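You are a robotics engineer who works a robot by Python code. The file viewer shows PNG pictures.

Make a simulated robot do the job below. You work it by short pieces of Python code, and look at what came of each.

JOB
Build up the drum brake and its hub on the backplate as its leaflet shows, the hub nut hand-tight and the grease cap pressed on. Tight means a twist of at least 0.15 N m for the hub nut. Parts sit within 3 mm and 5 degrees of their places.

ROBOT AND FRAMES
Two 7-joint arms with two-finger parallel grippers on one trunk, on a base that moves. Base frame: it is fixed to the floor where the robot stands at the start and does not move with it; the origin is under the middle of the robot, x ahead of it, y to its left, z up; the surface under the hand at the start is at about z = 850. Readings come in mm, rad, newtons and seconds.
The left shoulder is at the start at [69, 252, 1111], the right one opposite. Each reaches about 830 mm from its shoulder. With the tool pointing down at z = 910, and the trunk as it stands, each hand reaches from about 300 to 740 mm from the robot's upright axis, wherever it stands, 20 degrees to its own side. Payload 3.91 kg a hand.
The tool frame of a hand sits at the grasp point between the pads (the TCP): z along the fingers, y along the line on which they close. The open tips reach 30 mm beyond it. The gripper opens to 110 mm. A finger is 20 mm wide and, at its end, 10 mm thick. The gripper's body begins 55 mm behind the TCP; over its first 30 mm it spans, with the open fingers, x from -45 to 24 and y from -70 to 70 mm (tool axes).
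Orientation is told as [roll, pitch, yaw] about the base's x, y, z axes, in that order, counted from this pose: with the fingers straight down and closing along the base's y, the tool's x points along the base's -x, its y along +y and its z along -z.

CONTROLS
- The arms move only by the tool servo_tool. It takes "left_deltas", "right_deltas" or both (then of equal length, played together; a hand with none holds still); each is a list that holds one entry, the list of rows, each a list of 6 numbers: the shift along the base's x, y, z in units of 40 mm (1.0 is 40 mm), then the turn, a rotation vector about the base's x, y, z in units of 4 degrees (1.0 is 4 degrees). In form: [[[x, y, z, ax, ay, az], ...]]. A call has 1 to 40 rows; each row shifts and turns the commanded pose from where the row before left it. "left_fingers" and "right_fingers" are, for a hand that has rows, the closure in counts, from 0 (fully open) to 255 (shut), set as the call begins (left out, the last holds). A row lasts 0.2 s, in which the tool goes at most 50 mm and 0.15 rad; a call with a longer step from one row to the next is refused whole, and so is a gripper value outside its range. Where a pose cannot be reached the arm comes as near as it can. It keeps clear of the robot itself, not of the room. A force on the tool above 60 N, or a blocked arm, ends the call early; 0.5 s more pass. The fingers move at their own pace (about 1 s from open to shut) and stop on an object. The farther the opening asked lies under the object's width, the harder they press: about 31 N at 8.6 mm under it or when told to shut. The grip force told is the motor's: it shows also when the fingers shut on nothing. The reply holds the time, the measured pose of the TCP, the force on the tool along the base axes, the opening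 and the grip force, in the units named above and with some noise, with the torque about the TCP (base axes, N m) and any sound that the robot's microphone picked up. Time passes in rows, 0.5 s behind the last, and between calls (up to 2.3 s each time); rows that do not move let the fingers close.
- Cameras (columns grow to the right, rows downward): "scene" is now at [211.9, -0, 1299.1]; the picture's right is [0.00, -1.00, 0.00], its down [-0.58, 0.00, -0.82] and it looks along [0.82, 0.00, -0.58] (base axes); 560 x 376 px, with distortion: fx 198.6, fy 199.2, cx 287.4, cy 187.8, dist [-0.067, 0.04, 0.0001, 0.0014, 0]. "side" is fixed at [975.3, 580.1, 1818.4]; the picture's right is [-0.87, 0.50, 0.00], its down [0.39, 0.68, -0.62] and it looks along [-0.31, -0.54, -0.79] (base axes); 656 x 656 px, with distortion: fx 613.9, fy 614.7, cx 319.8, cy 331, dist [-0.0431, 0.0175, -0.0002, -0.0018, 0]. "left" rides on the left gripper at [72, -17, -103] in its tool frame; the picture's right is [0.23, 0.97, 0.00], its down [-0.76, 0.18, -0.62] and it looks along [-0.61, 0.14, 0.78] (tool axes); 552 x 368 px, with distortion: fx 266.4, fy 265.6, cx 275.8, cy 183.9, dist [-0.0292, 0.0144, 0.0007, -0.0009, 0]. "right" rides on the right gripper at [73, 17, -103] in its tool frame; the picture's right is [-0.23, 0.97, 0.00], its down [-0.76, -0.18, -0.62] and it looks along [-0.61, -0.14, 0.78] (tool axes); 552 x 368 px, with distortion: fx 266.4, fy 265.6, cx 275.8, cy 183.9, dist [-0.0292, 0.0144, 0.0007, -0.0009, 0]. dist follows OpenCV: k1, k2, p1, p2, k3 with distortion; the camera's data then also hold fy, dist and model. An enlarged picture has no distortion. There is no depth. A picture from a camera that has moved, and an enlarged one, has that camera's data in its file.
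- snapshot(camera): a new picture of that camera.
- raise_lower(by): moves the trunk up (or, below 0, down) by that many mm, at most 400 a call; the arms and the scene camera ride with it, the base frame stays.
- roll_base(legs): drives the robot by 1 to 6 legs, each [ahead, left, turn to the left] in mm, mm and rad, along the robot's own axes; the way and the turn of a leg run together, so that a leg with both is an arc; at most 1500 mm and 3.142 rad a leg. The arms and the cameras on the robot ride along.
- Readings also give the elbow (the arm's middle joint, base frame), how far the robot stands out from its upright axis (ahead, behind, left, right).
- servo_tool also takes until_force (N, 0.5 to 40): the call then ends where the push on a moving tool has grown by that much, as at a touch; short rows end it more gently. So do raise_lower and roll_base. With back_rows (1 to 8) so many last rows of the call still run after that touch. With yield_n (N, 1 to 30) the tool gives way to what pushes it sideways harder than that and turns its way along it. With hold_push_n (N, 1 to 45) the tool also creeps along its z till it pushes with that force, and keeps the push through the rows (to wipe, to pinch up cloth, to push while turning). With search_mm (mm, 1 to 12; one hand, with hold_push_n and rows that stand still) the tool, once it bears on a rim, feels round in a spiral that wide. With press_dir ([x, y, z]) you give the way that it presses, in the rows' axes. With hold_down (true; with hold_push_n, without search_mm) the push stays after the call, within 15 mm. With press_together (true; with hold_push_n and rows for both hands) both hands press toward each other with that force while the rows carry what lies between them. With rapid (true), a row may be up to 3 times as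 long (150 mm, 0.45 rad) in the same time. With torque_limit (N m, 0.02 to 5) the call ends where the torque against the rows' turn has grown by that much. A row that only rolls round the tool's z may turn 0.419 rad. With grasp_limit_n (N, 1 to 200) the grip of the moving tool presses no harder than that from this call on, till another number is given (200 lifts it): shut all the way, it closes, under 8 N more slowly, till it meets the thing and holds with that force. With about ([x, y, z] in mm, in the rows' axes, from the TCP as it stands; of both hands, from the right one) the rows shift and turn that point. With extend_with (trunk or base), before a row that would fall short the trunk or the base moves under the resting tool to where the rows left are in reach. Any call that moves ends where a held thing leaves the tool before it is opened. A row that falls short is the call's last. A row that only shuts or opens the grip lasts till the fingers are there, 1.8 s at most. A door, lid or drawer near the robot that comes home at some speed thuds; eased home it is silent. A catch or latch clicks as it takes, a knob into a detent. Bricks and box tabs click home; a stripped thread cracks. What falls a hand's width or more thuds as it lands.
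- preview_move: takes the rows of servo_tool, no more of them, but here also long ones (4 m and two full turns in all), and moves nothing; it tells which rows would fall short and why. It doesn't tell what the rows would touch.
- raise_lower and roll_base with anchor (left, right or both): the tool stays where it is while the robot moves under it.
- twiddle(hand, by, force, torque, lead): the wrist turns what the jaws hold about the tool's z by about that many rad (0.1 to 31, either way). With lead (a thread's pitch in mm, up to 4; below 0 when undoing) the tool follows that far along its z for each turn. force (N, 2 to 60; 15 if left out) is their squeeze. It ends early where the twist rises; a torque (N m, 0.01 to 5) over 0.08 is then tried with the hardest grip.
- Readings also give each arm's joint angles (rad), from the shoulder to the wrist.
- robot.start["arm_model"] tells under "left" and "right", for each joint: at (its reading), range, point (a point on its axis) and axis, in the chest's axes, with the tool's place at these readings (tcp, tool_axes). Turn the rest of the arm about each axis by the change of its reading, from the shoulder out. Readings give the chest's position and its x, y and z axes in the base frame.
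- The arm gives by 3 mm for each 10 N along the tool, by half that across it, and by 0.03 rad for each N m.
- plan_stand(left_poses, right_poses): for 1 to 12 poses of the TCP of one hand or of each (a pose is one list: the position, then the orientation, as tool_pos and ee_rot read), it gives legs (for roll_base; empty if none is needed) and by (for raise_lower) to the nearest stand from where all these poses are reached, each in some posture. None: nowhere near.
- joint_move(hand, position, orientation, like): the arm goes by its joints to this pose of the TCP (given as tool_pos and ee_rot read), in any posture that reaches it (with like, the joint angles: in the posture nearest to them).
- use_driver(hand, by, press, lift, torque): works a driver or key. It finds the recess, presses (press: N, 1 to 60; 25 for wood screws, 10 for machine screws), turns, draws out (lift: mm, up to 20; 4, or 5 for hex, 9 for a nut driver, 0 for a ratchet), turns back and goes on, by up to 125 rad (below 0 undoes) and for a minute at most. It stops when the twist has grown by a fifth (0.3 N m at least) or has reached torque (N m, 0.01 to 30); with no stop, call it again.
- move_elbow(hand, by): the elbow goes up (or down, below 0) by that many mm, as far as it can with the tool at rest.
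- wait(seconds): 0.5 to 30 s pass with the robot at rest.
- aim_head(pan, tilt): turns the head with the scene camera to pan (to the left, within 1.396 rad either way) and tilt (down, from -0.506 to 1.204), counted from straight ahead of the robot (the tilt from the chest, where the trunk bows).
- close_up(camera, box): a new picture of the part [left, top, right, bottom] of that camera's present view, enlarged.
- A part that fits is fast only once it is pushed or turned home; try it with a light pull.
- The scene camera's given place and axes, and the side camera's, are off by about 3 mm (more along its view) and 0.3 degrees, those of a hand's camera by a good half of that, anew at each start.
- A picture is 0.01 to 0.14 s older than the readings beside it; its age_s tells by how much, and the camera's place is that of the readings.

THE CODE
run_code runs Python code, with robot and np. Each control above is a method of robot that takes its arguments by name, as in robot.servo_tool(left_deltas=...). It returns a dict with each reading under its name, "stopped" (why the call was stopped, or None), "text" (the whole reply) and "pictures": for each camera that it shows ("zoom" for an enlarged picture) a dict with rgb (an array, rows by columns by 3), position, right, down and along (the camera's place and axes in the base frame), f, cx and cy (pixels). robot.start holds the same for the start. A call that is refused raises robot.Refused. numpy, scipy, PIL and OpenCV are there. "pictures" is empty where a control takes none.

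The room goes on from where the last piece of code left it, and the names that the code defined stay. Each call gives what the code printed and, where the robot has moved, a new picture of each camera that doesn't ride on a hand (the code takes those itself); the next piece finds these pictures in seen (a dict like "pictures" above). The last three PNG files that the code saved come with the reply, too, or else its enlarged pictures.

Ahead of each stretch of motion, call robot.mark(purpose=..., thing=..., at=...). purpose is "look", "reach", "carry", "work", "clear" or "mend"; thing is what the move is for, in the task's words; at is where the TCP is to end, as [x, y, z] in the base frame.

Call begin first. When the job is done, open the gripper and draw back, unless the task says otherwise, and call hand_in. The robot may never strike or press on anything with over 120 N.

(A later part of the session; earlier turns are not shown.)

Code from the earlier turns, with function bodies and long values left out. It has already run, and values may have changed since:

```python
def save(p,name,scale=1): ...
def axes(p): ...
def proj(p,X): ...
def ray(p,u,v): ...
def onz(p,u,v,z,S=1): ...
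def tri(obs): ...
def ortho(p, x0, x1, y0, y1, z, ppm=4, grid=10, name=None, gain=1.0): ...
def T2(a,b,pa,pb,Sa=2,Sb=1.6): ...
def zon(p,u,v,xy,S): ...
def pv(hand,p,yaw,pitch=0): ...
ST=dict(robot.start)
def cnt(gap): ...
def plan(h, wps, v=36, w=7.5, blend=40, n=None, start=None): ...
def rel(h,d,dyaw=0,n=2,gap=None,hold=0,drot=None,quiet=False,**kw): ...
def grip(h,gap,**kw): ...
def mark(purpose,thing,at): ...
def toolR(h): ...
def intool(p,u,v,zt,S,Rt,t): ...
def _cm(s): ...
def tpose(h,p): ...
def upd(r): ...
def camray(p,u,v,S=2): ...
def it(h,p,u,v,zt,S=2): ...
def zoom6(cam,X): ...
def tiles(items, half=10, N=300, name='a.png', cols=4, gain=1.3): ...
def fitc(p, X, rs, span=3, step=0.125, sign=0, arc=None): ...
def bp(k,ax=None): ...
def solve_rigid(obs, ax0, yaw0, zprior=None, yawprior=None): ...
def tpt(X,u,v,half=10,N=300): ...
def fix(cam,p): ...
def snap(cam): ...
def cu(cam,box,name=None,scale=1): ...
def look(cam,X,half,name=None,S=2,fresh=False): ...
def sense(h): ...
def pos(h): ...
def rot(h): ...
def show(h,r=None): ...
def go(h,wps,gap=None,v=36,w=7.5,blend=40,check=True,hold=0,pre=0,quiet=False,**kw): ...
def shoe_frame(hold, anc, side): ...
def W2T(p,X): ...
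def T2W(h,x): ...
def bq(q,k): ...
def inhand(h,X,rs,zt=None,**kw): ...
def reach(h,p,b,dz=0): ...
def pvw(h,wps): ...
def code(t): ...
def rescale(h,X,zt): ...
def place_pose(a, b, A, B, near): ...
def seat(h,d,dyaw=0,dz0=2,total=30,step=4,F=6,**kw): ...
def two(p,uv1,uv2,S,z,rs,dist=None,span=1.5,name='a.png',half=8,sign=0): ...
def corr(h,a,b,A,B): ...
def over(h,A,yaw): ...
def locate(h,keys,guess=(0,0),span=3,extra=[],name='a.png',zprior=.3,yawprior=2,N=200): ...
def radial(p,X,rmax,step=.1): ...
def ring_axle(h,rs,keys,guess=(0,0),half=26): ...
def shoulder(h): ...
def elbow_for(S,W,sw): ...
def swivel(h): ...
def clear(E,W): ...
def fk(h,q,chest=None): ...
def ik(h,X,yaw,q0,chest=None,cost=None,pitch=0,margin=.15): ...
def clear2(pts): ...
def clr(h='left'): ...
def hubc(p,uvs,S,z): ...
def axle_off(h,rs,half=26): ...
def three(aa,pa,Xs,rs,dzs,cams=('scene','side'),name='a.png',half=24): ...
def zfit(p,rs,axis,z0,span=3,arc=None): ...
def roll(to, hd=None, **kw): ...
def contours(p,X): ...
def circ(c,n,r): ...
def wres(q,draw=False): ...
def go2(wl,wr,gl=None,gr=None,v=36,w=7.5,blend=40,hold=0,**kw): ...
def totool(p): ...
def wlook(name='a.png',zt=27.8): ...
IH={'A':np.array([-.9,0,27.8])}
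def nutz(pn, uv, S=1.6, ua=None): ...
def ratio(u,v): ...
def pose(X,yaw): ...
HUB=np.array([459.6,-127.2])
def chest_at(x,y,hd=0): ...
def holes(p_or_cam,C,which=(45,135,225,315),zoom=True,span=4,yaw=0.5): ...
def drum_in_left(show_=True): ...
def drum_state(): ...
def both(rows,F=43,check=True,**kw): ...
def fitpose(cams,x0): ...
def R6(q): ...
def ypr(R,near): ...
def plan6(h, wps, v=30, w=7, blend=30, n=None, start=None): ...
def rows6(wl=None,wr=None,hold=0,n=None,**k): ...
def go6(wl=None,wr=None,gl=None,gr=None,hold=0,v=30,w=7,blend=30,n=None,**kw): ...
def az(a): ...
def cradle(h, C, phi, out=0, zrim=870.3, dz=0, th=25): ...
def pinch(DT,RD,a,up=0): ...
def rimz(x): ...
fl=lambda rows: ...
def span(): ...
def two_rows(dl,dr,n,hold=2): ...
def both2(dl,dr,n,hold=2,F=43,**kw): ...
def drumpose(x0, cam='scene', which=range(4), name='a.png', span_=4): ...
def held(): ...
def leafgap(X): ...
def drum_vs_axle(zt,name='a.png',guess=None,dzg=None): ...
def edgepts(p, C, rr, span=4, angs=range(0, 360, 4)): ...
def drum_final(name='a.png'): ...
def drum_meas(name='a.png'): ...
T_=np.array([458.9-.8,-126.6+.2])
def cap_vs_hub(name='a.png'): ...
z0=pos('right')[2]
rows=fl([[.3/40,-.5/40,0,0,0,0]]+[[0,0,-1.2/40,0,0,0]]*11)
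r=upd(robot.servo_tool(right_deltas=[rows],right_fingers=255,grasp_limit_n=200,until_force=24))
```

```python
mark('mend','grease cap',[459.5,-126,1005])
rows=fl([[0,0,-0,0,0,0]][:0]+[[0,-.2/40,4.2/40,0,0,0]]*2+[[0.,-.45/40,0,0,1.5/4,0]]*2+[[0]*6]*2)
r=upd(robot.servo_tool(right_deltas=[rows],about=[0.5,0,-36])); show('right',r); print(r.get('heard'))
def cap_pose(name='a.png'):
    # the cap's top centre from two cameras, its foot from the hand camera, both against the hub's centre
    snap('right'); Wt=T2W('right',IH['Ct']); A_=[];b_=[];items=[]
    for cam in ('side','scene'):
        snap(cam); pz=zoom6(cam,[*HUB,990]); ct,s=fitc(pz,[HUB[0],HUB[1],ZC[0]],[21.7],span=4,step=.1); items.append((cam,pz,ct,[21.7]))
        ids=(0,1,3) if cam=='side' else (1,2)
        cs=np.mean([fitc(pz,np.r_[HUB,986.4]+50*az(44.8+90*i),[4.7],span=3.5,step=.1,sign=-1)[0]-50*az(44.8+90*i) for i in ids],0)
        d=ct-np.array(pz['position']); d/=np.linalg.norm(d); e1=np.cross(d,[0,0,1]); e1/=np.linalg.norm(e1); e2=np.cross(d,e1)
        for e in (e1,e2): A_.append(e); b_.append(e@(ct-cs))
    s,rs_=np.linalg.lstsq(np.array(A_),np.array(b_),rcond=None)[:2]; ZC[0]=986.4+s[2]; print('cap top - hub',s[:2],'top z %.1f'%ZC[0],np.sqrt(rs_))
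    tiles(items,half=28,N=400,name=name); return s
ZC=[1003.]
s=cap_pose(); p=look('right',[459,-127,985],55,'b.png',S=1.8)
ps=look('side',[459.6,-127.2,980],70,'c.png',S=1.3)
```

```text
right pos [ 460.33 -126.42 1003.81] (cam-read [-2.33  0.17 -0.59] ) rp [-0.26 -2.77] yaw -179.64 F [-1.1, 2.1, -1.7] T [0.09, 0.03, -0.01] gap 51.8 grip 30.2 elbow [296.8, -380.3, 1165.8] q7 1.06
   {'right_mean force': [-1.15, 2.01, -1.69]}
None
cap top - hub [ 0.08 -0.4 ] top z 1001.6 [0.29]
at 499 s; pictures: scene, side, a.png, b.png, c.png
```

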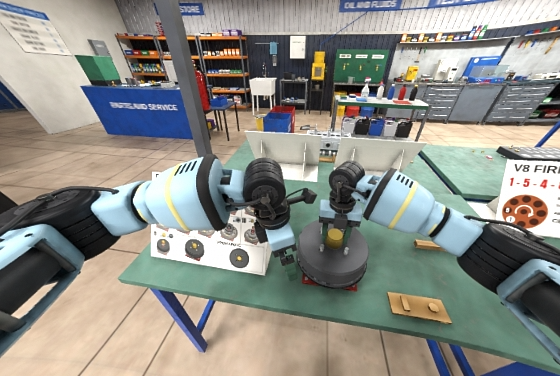

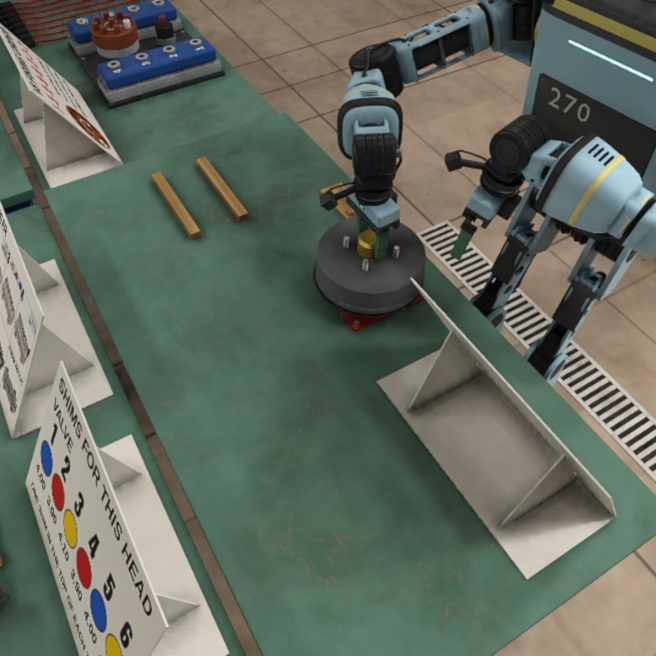

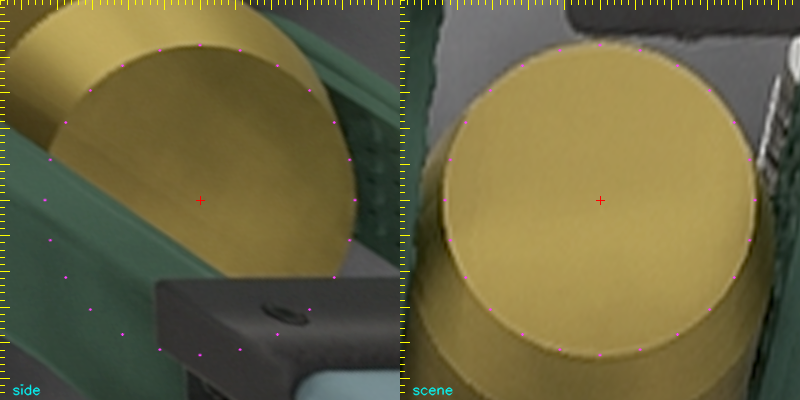

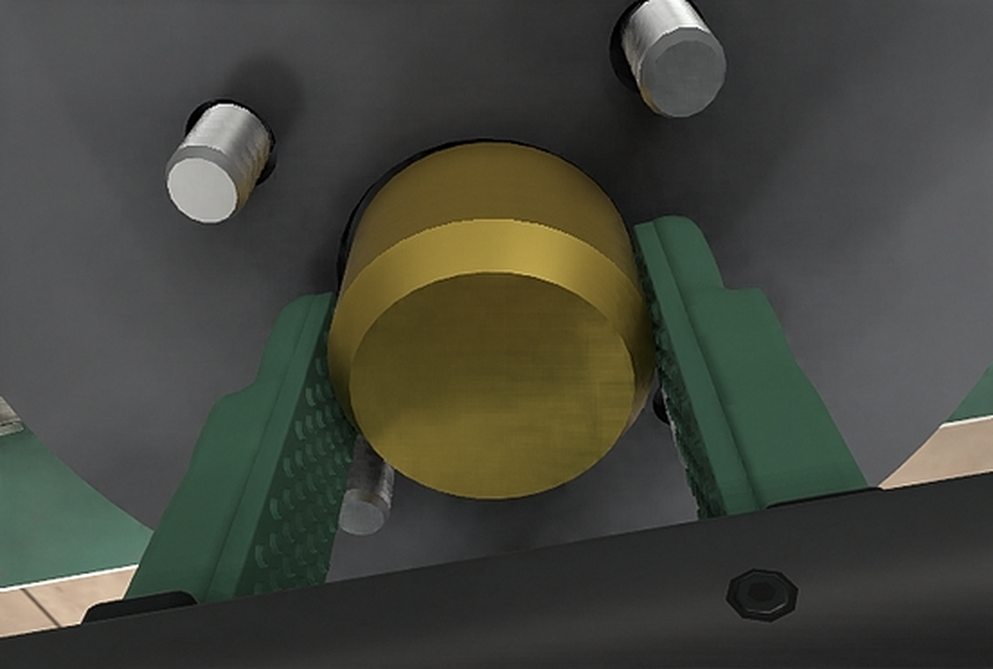

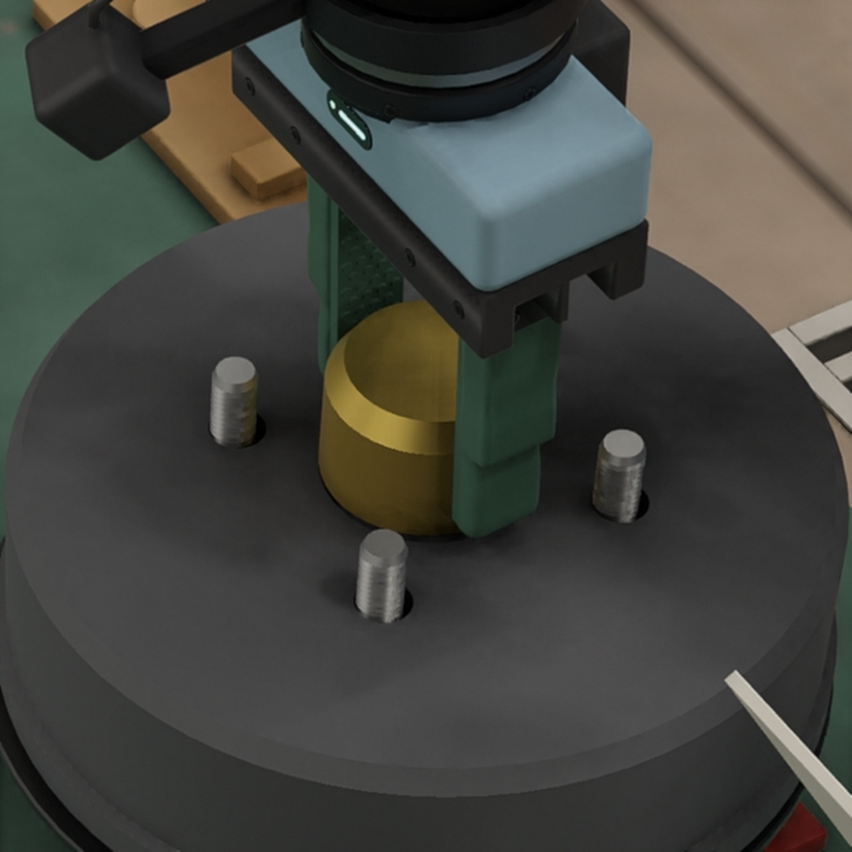

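```python
mark('work','grease cap',[460,-126.3,1001.5])
z0=pos('right')[2]
rows=fl([[0,.25/40,-1.2/40,0,0,0]]+[[0,0,-1.3/40,0,0,0]]*14)
r=upd(robot.servo_tool(right_deltas=[rows],until_force=34)); show('right',r); print('down',z0-pos('right')[2], r.get('heard'))
s=cap_pose(); p=look('right',[459,-127,985],55,'b.png',S=1.8)
ps=look('side',[459.6,-127.2,980],70,'c.png',S=1.3)
```

```text
right pos [ 459.69 -125.91 1001.43] (cam-read [0.37 1.37 0.25] ) rp [-0.13 -2.66] yaw -179.67 F [-3.4, 1.4, -1.2] T [0.0, -0.04, -0.07] gap 51.8 grip 30.6 elbow [294.7, -379.5, 1165.5] q7 1.06
  STOPPED: stopped in row 15 (right hand): the force on the tool changed by as much as was asked; the commanded pose now 
   {'heard': 'snap'}
down 2.379328286605073 snap
cap top - hub [ 0.19 -0.08] top z 999.3 [0.18]
at 503 s; pictures: scene, side, a.png, b.png, c.png
```

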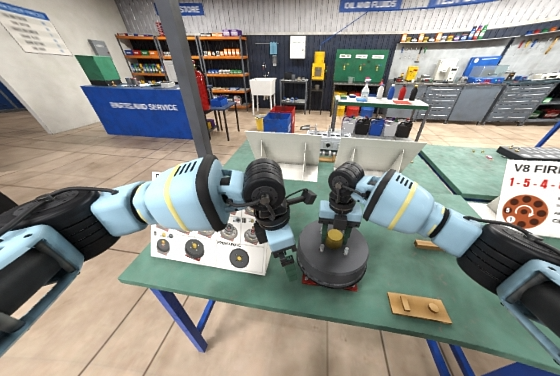

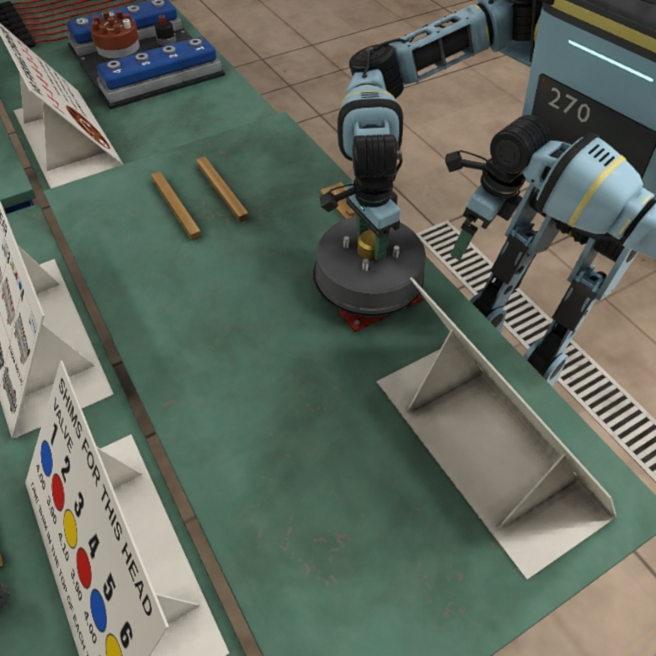

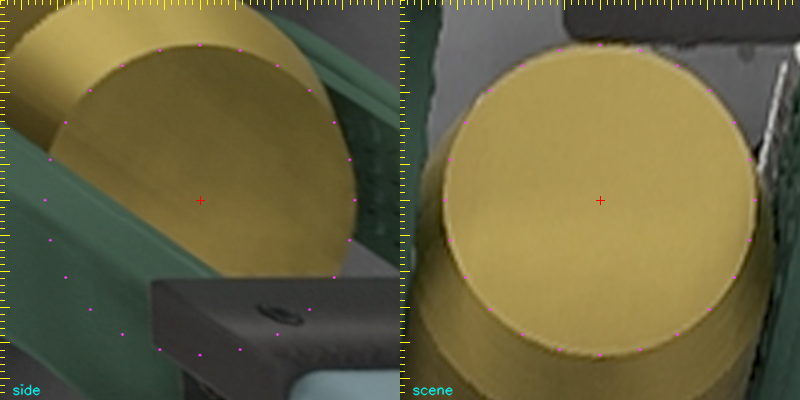

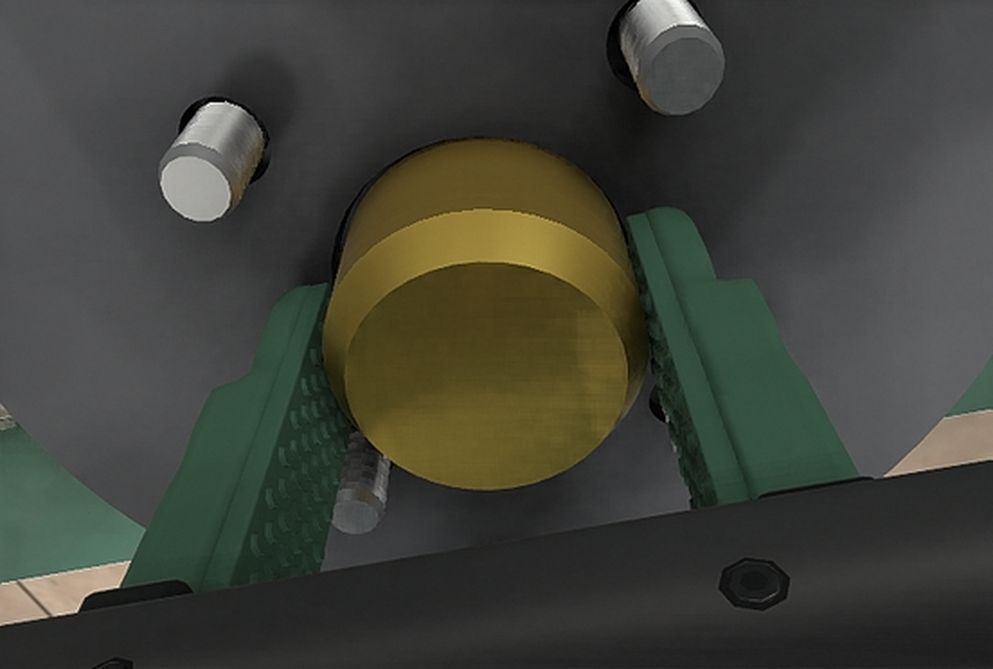

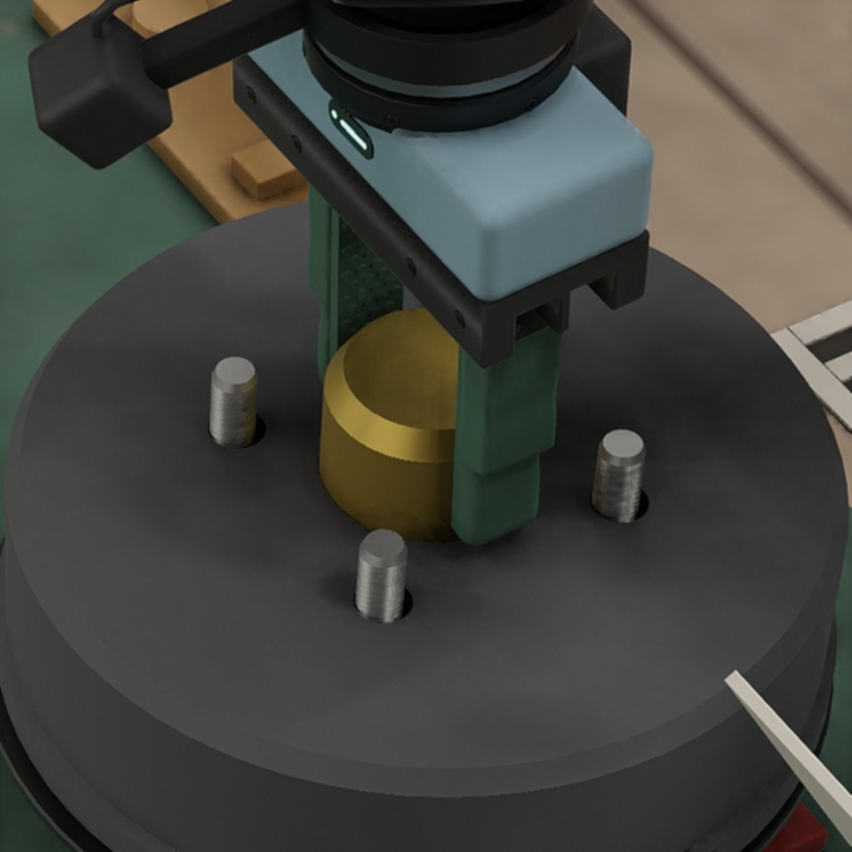

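```python
mark('clear','grease cap',[400,-330,1085])
grip('right',68,quiet=True)
p_=pos('right')
go6(wr=[(p_[0]+1.5,p_[1],1062,-180,-2,0),(400,-330,1085,-180,0,0)],v=28,blend=22)
print(ST.get('heard'),r.get('heard'))
s=cap_pose(name='d.png')
A_=[];b_=[];b2=[]
for cam in ('side','scene'):
    snap(cam); p=look(cam,[*HUB,960],118); ch,sc_=fitc(p,[HUB[0],HUB[1],966.5],[104],span=5,step=.2)
    pz=zoom6(cam,[*HUB,975]); ids=(0,1,3); st=[fitc(pz,np.r_[HUB,986.4]+50*az(44.8+90*i),[4.7],span=3.5,step=.1,sign=-1)[0] for i in (1,3)]
    print(cam,'drum - hub',(ch-(st[0]+st[1])/2),'stud yaw %.1f'%(np.degrees(np.arctan2(*(st[0]-st[1])[[1,0]]))-90))
ps=look('side',[459.6,-127.2,940],150,'a.png',S=1.5); pc=look('scene',[459.6,-127.2,940],140,'b.png',S=2)
pl_=look('scene',[430,290,950],200,'c.png',S=2.2)
```

```text
right pos [ 399.91 -330.49 1083.38] (cam-read [-0.98 -0.57  0.95] ) rp [-0.01 -0.49] yaw -180.19 F [0.4, 0.7, 0.3] T [-0.03, -0.03, 0.03] gap 67.7 grip 0.1 elbow [206.9, -561.5, 1214.0] q7 0.97
snap snap
cap top - hub [-0.23  0.12] top z 999.5 [0.16]
side drum - hub [ -0.65   1.05 -19.9 ] stud yaw 44.8
scene drum - hub [ -0.55   1.   -19.9 ] stud yaw 44.7
at 507 s; pictures: scene, side, a.png, b.png, c.png
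```

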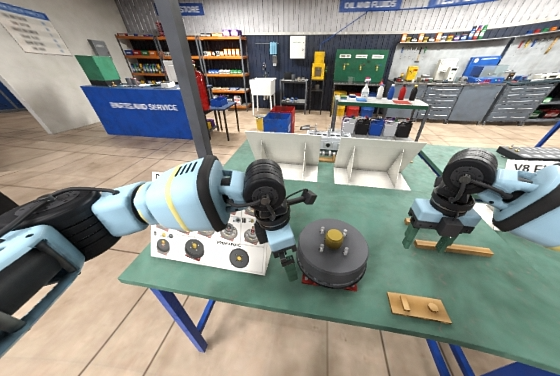

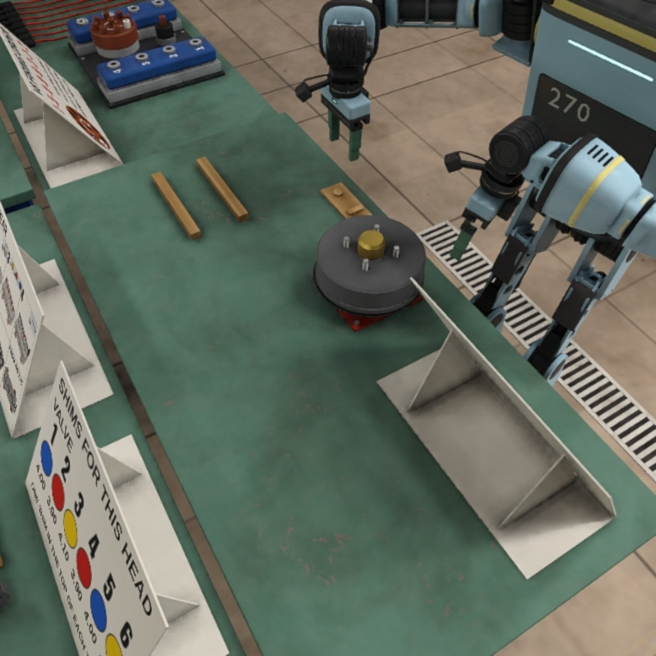

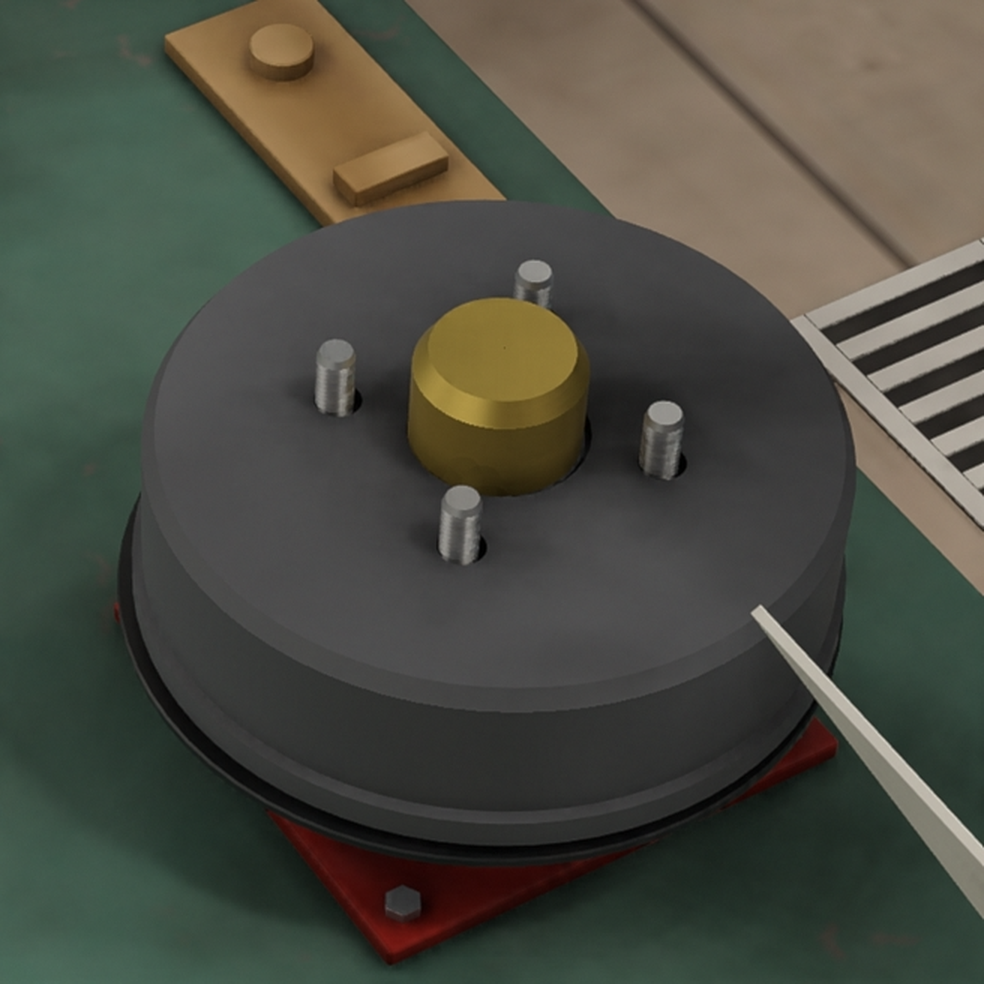

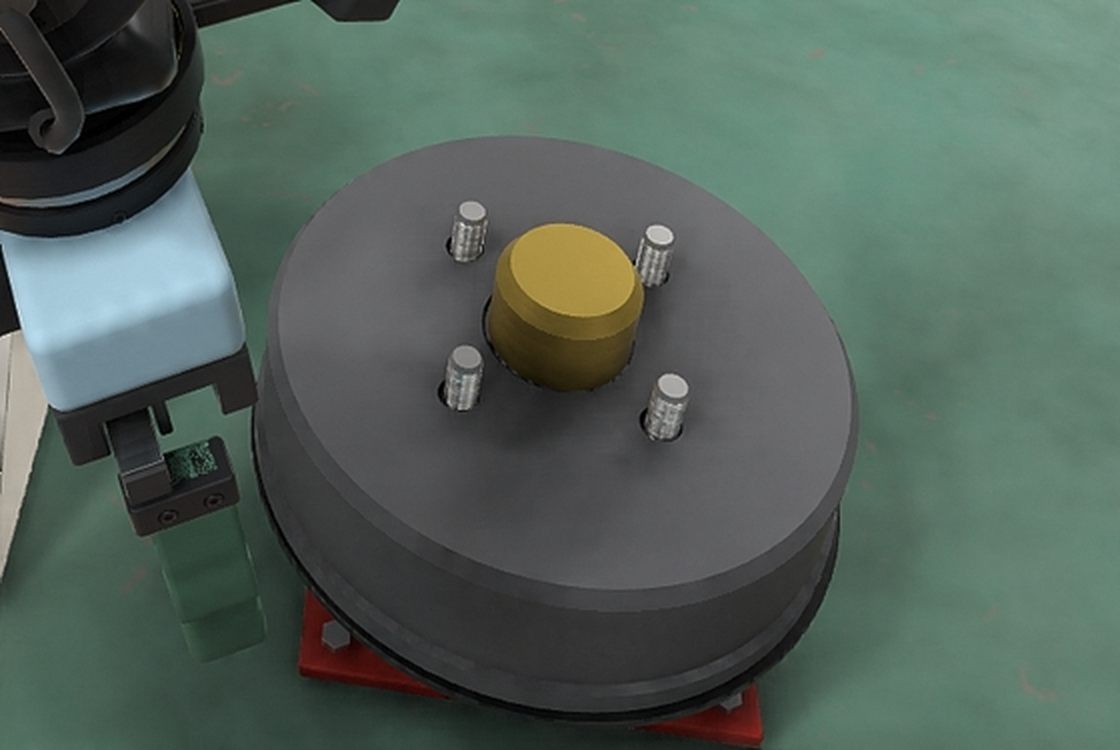

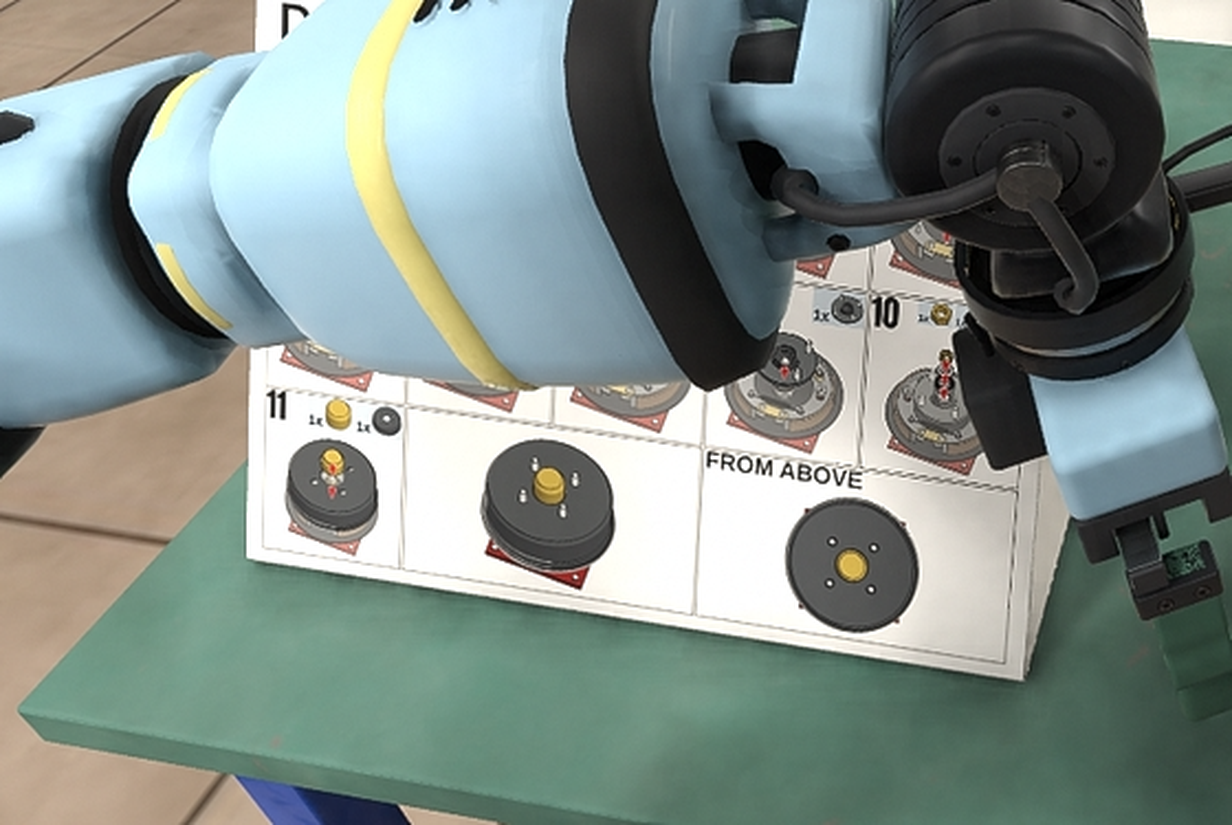

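Request:
hand_in()

```text
Handed in.
```

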